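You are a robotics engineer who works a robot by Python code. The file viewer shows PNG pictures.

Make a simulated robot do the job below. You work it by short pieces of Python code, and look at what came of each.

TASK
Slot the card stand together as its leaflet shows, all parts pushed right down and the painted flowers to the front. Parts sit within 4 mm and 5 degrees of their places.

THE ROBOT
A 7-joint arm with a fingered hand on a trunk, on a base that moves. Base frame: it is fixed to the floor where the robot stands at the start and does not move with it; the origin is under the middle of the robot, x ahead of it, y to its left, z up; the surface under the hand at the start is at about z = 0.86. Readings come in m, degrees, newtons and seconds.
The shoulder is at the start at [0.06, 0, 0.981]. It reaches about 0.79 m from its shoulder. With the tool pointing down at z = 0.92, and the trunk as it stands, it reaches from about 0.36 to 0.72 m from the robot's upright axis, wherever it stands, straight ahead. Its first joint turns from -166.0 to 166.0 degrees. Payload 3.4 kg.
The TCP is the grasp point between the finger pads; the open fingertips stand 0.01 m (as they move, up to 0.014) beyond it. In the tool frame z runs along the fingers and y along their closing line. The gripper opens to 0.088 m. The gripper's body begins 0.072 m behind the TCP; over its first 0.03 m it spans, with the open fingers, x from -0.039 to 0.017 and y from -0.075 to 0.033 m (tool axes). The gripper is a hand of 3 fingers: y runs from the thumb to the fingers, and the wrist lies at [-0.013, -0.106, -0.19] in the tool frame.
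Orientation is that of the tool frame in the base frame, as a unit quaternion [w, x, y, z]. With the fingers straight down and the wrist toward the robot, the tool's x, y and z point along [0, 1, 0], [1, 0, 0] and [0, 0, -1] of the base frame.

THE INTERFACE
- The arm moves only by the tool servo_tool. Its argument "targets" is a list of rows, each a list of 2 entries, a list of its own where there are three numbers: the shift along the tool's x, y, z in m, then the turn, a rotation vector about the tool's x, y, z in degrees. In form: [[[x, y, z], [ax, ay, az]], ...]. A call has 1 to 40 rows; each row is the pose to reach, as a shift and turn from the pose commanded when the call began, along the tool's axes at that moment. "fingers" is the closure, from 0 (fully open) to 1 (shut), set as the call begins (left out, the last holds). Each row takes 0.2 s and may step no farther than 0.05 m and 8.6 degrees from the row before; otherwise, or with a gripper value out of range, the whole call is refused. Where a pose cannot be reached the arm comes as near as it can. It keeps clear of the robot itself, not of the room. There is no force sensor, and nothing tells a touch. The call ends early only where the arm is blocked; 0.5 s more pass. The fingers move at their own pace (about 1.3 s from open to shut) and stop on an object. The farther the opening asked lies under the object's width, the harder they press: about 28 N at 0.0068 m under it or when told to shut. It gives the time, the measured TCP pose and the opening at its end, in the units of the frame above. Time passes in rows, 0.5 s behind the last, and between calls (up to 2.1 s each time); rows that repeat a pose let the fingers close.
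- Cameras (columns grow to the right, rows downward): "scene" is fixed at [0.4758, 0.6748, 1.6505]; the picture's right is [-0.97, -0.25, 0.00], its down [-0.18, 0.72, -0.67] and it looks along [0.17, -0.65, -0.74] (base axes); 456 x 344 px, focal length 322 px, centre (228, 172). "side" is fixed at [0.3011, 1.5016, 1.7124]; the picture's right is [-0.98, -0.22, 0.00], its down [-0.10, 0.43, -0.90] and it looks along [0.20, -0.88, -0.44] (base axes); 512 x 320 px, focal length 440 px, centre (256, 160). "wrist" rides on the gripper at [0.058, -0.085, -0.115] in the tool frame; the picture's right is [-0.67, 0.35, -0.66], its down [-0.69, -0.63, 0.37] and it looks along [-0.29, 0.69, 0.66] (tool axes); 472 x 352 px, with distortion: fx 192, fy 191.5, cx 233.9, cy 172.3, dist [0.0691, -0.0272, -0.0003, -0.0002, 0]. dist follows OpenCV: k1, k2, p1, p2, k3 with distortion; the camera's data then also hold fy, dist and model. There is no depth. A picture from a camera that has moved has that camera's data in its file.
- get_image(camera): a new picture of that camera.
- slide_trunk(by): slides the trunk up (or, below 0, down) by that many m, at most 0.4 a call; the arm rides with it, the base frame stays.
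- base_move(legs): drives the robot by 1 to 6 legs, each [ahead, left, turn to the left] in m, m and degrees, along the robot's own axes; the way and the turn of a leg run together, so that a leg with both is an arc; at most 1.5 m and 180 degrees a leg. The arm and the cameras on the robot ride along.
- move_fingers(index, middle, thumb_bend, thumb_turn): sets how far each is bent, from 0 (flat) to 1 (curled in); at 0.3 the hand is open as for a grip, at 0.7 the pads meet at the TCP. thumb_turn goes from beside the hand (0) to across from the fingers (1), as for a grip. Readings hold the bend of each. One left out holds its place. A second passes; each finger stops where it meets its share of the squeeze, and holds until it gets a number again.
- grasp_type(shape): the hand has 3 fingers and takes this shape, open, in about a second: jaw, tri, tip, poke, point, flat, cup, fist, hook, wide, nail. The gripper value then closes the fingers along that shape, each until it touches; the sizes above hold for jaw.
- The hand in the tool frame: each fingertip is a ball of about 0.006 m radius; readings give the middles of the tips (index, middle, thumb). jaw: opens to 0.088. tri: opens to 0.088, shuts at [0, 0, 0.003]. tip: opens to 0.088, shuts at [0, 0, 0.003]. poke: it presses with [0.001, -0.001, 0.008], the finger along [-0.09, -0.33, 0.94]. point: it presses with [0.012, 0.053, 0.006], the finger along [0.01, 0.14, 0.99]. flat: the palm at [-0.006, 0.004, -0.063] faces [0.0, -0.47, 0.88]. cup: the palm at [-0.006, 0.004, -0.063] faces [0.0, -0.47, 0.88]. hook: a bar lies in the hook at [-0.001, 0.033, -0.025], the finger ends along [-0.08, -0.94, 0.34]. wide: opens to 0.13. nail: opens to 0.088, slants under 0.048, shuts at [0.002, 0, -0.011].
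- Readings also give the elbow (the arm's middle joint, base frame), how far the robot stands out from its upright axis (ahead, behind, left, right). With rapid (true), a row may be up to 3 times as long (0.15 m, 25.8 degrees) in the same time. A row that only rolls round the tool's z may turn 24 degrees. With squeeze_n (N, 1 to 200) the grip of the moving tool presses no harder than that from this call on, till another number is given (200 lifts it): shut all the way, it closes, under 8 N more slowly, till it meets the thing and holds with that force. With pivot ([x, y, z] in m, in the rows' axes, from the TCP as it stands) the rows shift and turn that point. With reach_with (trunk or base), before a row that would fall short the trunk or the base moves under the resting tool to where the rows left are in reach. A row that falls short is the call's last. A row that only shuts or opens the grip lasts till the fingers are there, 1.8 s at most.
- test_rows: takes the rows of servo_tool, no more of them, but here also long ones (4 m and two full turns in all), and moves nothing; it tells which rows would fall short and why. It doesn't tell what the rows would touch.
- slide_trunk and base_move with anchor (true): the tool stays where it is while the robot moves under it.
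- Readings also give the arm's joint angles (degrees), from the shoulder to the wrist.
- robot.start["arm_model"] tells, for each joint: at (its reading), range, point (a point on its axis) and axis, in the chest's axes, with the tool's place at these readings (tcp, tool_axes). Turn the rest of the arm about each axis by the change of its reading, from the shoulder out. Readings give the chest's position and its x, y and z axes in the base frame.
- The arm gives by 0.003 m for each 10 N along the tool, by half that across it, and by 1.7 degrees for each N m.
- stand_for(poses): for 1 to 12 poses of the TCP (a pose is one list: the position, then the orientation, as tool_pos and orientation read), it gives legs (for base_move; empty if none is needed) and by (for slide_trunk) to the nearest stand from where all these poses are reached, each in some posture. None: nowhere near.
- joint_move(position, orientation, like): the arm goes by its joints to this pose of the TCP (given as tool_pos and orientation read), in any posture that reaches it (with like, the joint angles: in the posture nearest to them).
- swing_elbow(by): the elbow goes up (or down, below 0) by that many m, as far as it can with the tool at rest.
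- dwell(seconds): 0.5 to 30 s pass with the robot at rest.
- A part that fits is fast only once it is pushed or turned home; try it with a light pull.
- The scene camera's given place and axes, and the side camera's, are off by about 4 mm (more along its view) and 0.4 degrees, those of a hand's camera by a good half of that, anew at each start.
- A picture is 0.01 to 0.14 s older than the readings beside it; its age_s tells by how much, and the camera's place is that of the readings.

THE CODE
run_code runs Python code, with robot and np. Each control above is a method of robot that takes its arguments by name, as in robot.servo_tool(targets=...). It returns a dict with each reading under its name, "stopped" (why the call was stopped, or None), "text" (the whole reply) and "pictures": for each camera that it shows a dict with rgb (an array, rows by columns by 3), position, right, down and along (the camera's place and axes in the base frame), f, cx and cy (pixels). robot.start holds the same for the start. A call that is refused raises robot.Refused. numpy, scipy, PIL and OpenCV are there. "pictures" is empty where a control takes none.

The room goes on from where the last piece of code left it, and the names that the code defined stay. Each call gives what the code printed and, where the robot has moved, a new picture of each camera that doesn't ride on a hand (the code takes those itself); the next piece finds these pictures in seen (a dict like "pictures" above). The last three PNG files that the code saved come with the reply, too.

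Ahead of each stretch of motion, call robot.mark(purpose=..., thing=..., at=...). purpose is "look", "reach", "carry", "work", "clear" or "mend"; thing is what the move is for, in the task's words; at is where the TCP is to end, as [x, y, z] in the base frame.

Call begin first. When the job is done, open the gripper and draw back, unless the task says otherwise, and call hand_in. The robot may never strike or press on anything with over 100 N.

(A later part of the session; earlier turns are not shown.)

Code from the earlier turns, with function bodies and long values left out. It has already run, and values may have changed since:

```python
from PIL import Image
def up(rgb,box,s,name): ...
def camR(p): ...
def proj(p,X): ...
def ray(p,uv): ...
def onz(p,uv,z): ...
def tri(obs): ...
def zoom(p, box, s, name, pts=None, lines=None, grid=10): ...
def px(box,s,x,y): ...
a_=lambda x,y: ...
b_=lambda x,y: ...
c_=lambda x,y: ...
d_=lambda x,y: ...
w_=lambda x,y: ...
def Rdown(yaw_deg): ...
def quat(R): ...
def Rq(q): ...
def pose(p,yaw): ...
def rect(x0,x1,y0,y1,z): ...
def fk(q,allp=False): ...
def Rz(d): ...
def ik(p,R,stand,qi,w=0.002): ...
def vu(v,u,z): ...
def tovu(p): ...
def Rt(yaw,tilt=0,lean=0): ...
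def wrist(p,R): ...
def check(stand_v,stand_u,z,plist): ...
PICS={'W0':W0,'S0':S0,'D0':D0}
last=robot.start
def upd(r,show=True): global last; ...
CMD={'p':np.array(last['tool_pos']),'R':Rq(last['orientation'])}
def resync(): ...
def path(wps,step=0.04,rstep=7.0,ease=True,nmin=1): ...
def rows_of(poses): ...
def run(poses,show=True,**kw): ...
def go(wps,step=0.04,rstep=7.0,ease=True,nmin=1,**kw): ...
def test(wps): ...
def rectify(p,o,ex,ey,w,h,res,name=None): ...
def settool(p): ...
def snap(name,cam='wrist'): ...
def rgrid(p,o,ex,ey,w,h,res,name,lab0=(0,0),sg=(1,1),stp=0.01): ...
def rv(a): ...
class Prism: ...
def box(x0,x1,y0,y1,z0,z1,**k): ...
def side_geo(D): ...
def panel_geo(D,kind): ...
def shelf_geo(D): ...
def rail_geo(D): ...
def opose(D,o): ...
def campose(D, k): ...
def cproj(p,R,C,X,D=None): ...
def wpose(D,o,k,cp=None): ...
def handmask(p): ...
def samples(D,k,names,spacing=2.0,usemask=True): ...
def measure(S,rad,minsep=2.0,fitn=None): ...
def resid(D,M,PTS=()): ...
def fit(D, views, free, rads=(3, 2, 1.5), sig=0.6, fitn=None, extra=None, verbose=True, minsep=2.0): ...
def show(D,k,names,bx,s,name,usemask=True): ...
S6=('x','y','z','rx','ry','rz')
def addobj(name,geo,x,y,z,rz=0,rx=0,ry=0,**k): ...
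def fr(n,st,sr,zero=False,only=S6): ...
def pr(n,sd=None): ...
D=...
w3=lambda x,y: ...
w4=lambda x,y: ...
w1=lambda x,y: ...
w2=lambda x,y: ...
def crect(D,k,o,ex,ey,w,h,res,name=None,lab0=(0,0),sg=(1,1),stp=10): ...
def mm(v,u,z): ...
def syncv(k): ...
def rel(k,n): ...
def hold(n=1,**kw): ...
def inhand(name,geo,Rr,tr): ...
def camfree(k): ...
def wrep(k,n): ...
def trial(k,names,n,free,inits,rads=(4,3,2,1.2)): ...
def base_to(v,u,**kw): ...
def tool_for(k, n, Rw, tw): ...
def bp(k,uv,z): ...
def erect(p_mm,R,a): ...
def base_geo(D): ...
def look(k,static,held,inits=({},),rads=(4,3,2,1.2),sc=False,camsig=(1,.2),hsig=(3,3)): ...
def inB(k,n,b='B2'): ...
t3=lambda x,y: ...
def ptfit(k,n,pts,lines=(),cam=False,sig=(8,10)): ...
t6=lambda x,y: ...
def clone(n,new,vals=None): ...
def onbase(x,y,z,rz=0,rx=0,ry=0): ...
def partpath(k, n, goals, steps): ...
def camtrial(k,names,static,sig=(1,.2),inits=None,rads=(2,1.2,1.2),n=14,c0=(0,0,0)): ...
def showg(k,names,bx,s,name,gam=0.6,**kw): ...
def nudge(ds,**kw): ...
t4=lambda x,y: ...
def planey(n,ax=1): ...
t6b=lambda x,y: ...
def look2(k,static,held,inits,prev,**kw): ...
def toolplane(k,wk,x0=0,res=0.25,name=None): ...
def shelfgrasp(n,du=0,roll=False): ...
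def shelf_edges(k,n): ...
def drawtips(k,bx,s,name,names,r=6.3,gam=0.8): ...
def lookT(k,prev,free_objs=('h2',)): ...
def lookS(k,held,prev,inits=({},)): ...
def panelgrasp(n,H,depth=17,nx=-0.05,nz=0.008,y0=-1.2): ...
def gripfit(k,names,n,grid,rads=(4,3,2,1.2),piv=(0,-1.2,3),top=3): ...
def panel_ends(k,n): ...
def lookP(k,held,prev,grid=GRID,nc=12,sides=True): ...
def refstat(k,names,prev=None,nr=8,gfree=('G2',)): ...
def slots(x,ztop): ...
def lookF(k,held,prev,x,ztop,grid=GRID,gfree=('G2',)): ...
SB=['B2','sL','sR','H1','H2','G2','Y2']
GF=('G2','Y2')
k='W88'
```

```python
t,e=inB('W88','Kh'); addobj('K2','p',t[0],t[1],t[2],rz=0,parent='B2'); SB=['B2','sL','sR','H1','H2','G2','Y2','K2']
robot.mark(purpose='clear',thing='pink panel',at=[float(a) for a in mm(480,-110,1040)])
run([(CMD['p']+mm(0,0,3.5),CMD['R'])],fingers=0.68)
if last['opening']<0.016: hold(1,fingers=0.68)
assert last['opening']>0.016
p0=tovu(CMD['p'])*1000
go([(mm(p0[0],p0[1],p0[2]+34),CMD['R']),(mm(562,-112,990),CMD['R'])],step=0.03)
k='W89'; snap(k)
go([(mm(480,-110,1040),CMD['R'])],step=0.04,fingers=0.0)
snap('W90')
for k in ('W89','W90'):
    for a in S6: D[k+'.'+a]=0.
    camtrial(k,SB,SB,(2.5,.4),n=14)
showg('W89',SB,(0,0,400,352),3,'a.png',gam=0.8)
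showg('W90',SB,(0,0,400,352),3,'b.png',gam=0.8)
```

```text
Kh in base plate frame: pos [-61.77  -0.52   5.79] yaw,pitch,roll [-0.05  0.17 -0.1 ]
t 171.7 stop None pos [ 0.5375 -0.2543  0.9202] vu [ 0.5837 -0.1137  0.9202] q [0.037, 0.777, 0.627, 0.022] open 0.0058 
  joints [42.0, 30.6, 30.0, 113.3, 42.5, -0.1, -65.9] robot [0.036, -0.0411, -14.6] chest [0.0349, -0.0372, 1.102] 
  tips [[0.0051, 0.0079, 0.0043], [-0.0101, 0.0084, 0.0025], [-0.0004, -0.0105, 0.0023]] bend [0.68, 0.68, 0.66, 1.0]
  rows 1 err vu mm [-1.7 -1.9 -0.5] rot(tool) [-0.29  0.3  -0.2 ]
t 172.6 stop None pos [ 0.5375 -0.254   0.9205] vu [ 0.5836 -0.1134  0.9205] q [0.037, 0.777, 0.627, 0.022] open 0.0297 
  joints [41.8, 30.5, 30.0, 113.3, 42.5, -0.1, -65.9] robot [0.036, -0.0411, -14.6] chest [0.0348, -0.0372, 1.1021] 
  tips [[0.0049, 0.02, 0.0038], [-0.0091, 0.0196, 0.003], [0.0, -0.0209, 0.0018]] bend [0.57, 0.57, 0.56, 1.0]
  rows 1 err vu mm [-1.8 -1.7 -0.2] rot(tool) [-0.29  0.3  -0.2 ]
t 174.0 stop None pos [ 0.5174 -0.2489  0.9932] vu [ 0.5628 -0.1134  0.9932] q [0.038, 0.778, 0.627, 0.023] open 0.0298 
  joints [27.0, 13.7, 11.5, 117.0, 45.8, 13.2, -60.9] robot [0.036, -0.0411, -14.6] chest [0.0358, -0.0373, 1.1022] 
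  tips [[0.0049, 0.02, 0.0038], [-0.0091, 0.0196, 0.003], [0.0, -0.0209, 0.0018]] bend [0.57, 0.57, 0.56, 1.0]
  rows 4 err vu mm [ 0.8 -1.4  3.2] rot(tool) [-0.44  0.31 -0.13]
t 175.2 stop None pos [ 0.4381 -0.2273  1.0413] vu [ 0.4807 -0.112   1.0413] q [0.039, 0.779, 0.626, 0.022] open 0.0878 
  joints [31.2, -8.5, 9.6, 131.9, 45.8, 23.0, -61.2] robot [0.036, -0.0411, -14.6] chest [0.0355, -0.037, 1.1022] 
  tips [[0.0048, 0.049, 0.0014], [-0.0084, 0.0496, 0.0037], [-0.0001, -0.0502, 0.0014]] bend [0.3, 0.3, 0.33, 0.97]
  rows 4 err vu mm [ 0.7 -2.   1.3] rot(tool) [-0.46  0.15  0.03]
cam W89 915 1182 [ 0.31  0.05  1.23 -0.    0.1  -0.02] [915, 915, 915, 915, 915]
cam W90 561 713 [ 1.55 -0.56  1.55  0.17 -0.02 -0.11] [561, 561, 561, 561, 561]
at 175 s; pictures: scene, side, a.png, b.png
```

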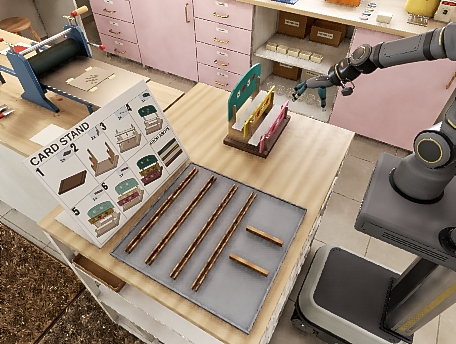

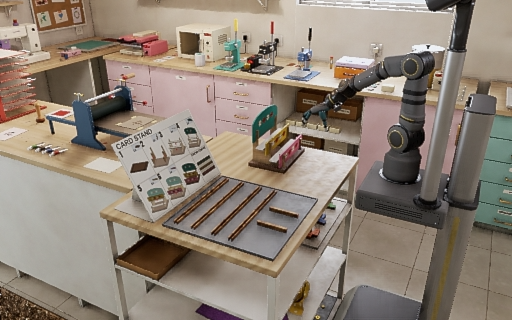

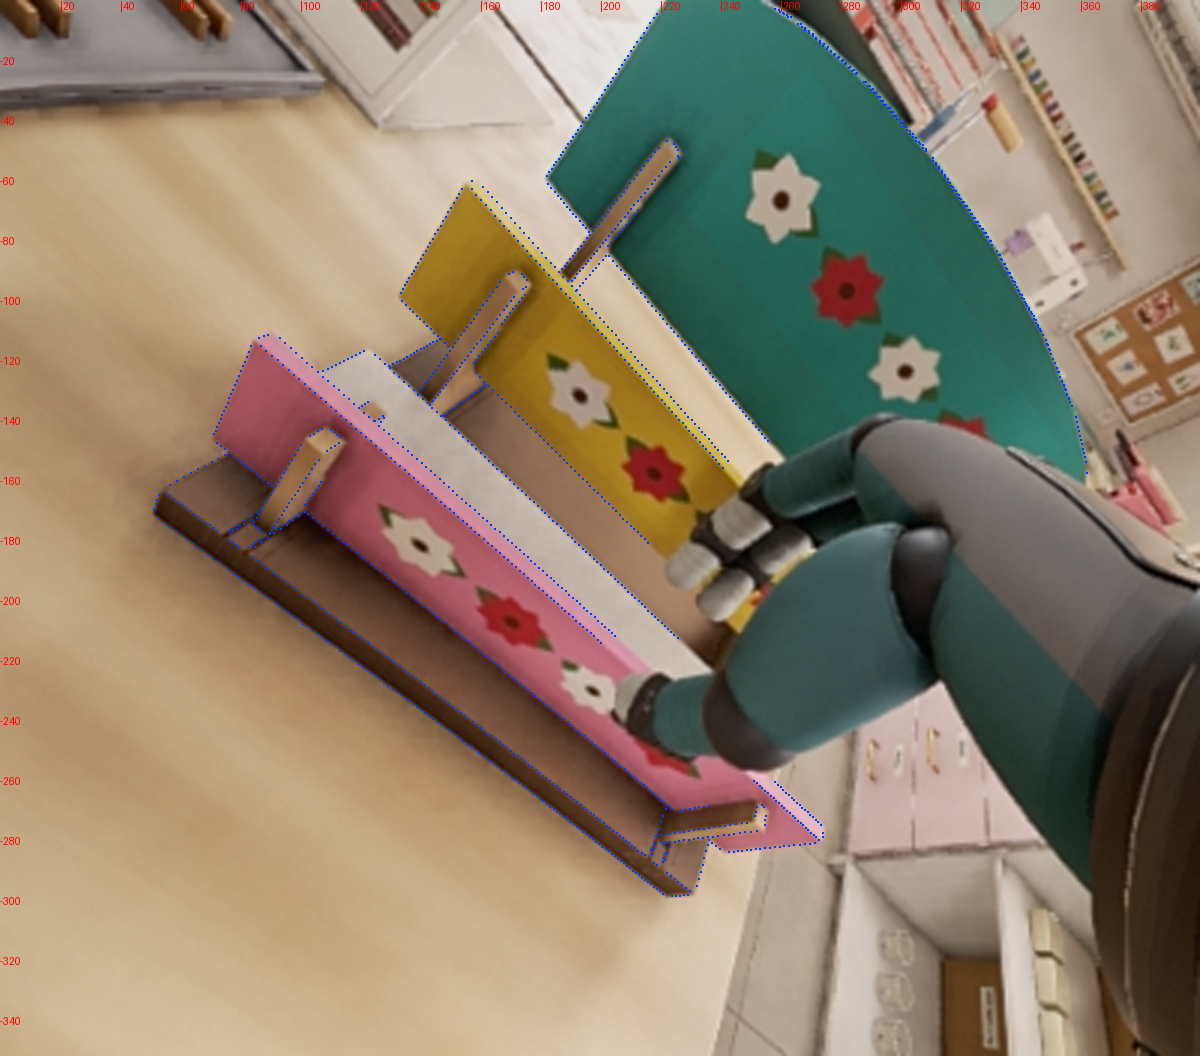

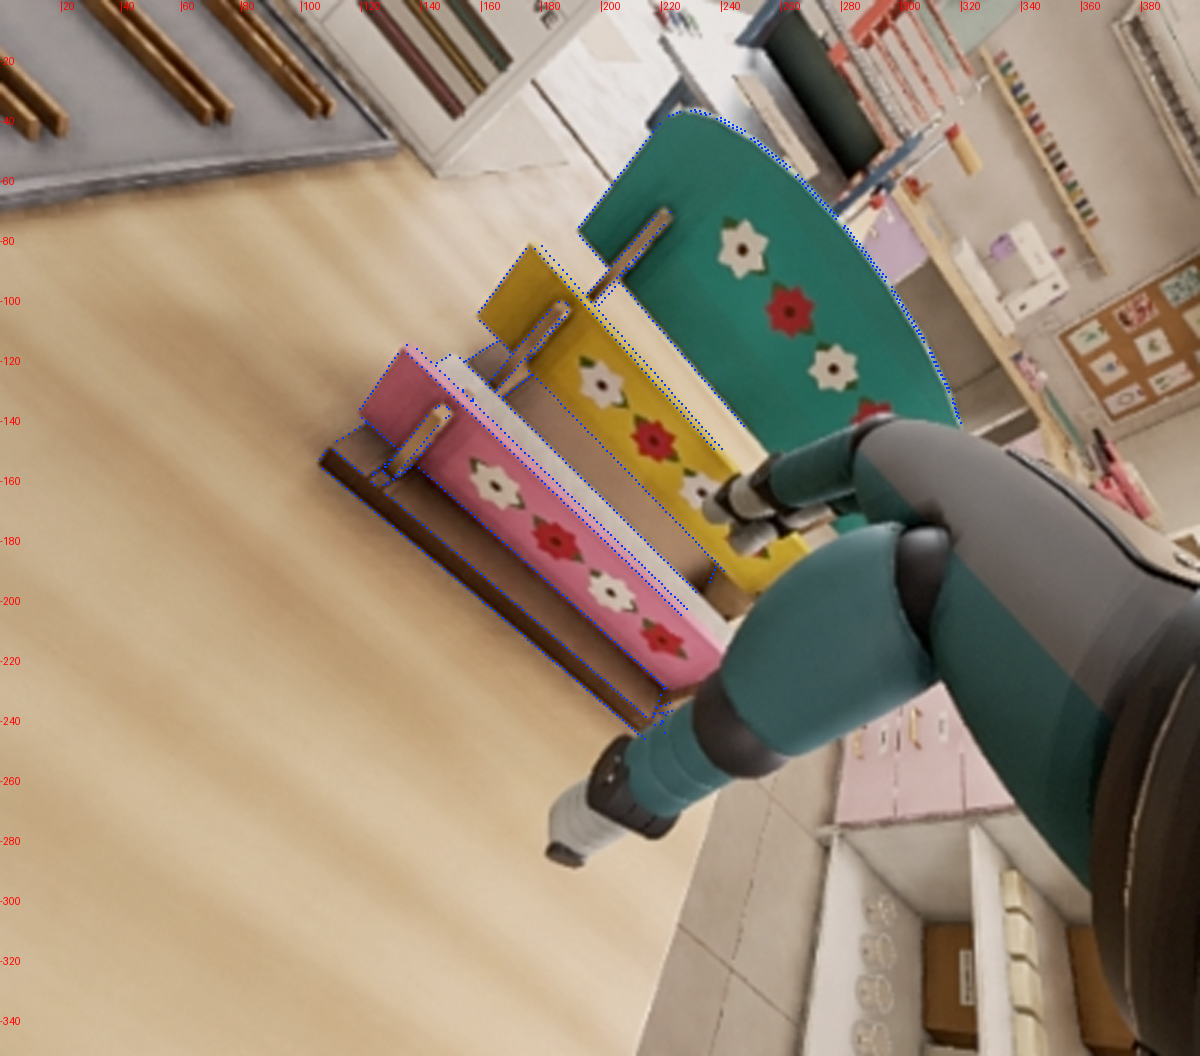

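```python
free={**fr('W89',1,.1),**fr('W90',1,.1),**fr('B2',.5,.2,only=('x','y','rz'))}
for n in ['sL','sR','H1','G2','Y2','K2']: free.update(fr(n,1.5,1))
fit(D,{'W89':SB,'W90':SB},free,rads=(2,1.5,1.2),verbose=True)
for n in SB: pr(n)
snap('S91','scene'); snap('D91','side')
im=Image.new('RGB',(1500,720))
zoom(PICS['S91'],(205,50,315,170),6,'t.png',grid=0); im.paste(Image.open('t.png'),(0,0))
zoom(PICS['D91'],(235,95,325,180),8,'t.png',grid=0); im.paste(Image.open('t.png'),(700,0))
im.save('t.png')
a=Image.fromarray(PICS['W83']['rgb']).crop((230,0,440,190)).resize((1050,950),Image.BICUBIC).rotate(55,expand=True,resample=Image.BICUBIC); a.save('a.png')
```

```text
n 1892 med|r| 0.064
B2 x=646.99 y=-110.69 z=876.81 rx=0.00 ry=0.00 rz=1.56
sL x=0.63 y=99.66 z=-14.01 rx=-0.11 ry=-0.16 rz=0.00
sR x=0.46 y=-100.11 z=-14.13 rx=0.29 ry=0.06 rz=-0.02
H1 x=-30.86 y=-0.64 z=31.49 rx=-0.03 ry=-0.39 rz=-0.20
H2 x=31.05 y=0.25 z=76.03 rx=0.00 ry=0.00 rz=0.13
G2 x=62.68 y=-0.12 z=95.95 rx=-0.12 ry=0.63 rz=-0.14
Y2 x=0.72 y=-0.43 z=51.02 rx=-0.13 ry=0.16 rz=-0.19
K2 x=-61.87 y=-0.62 z=6.03 rx=0.02 ry=0.14 rz=0.02
at 175 s; pictures: t.png, a.png
```

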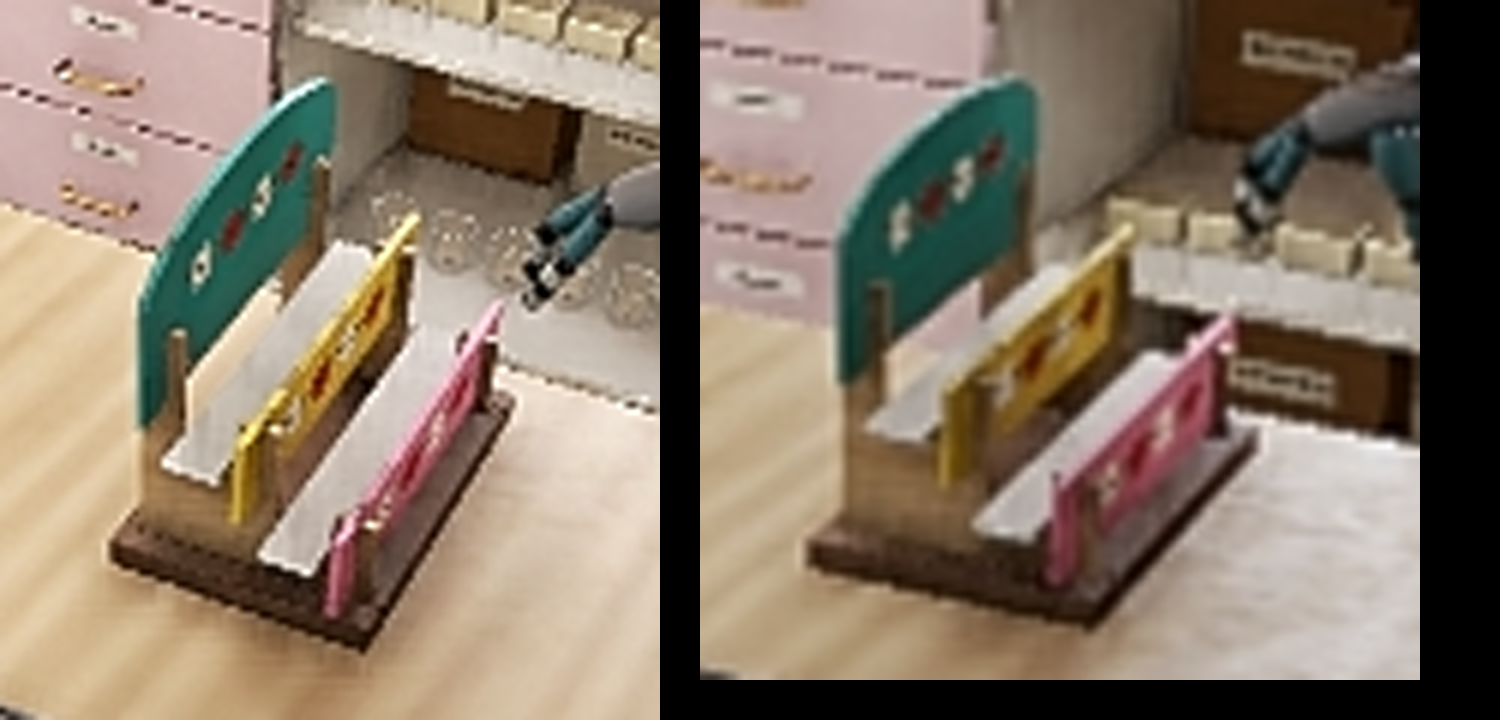

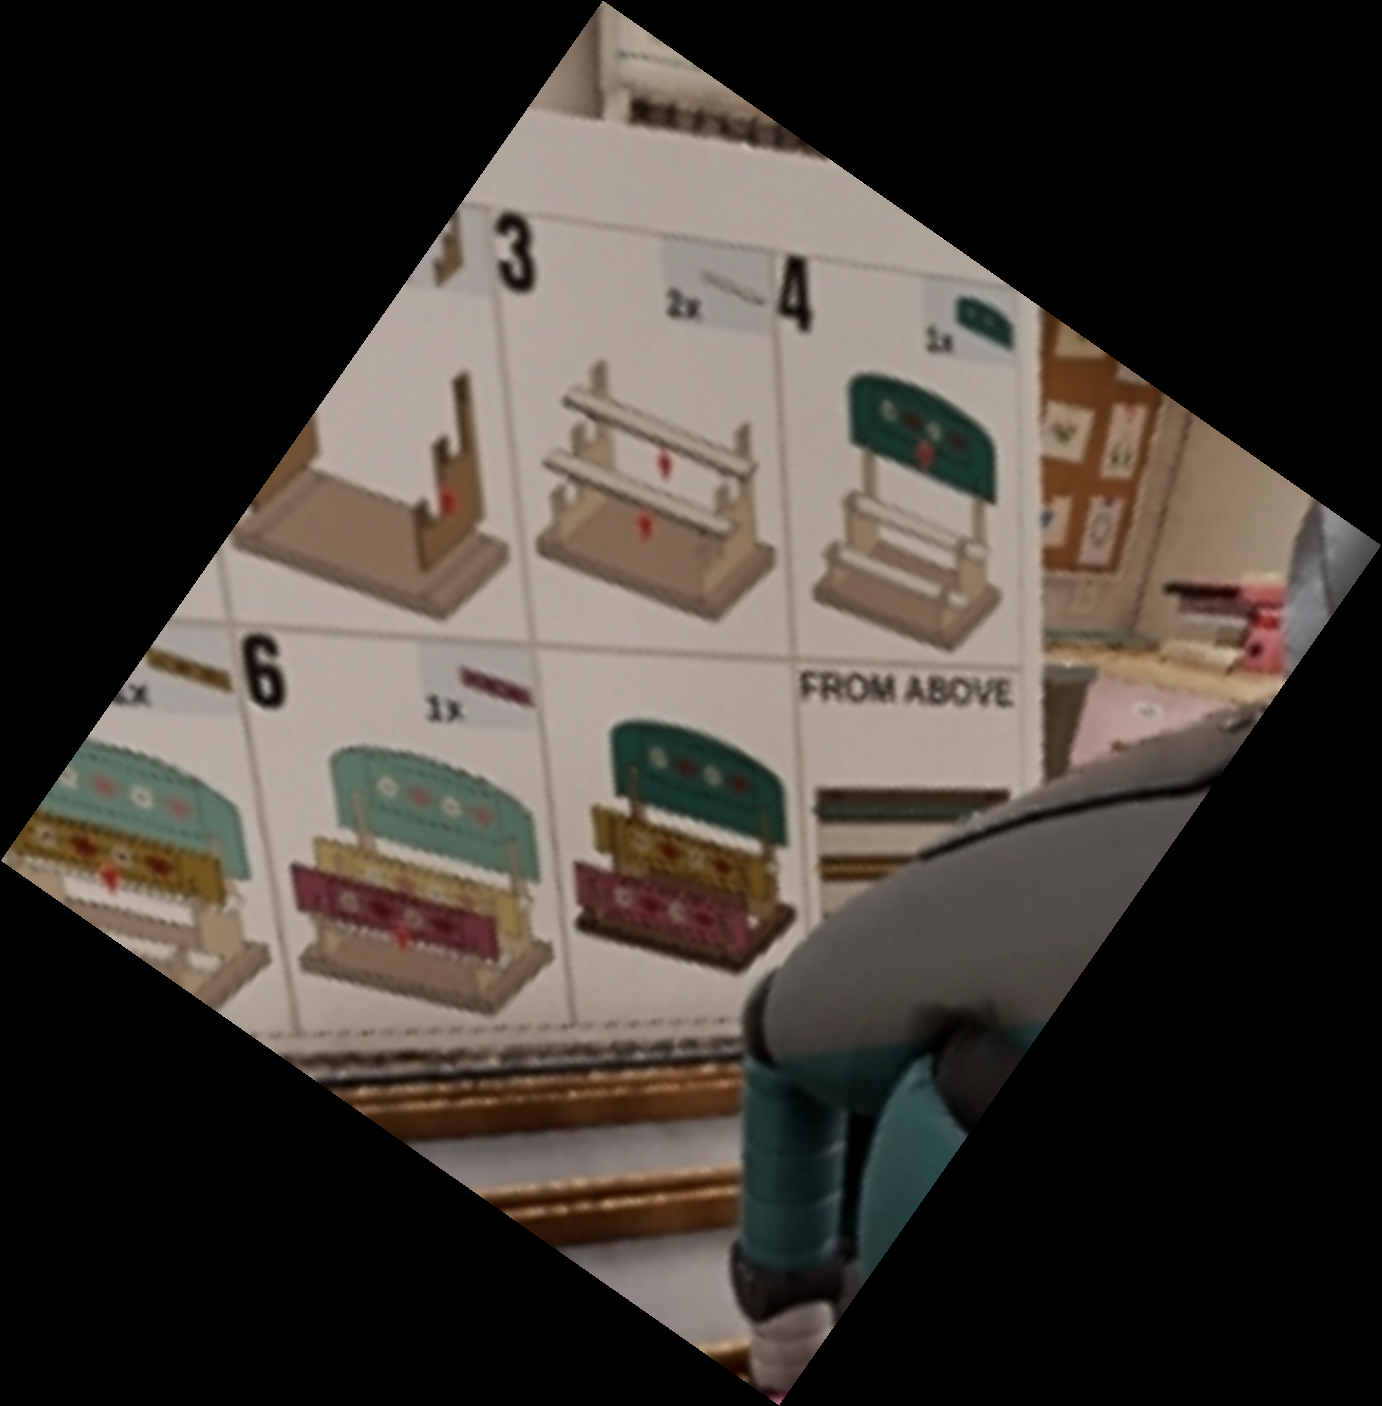

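Request:
hand_in()

```text
Handed in.
```

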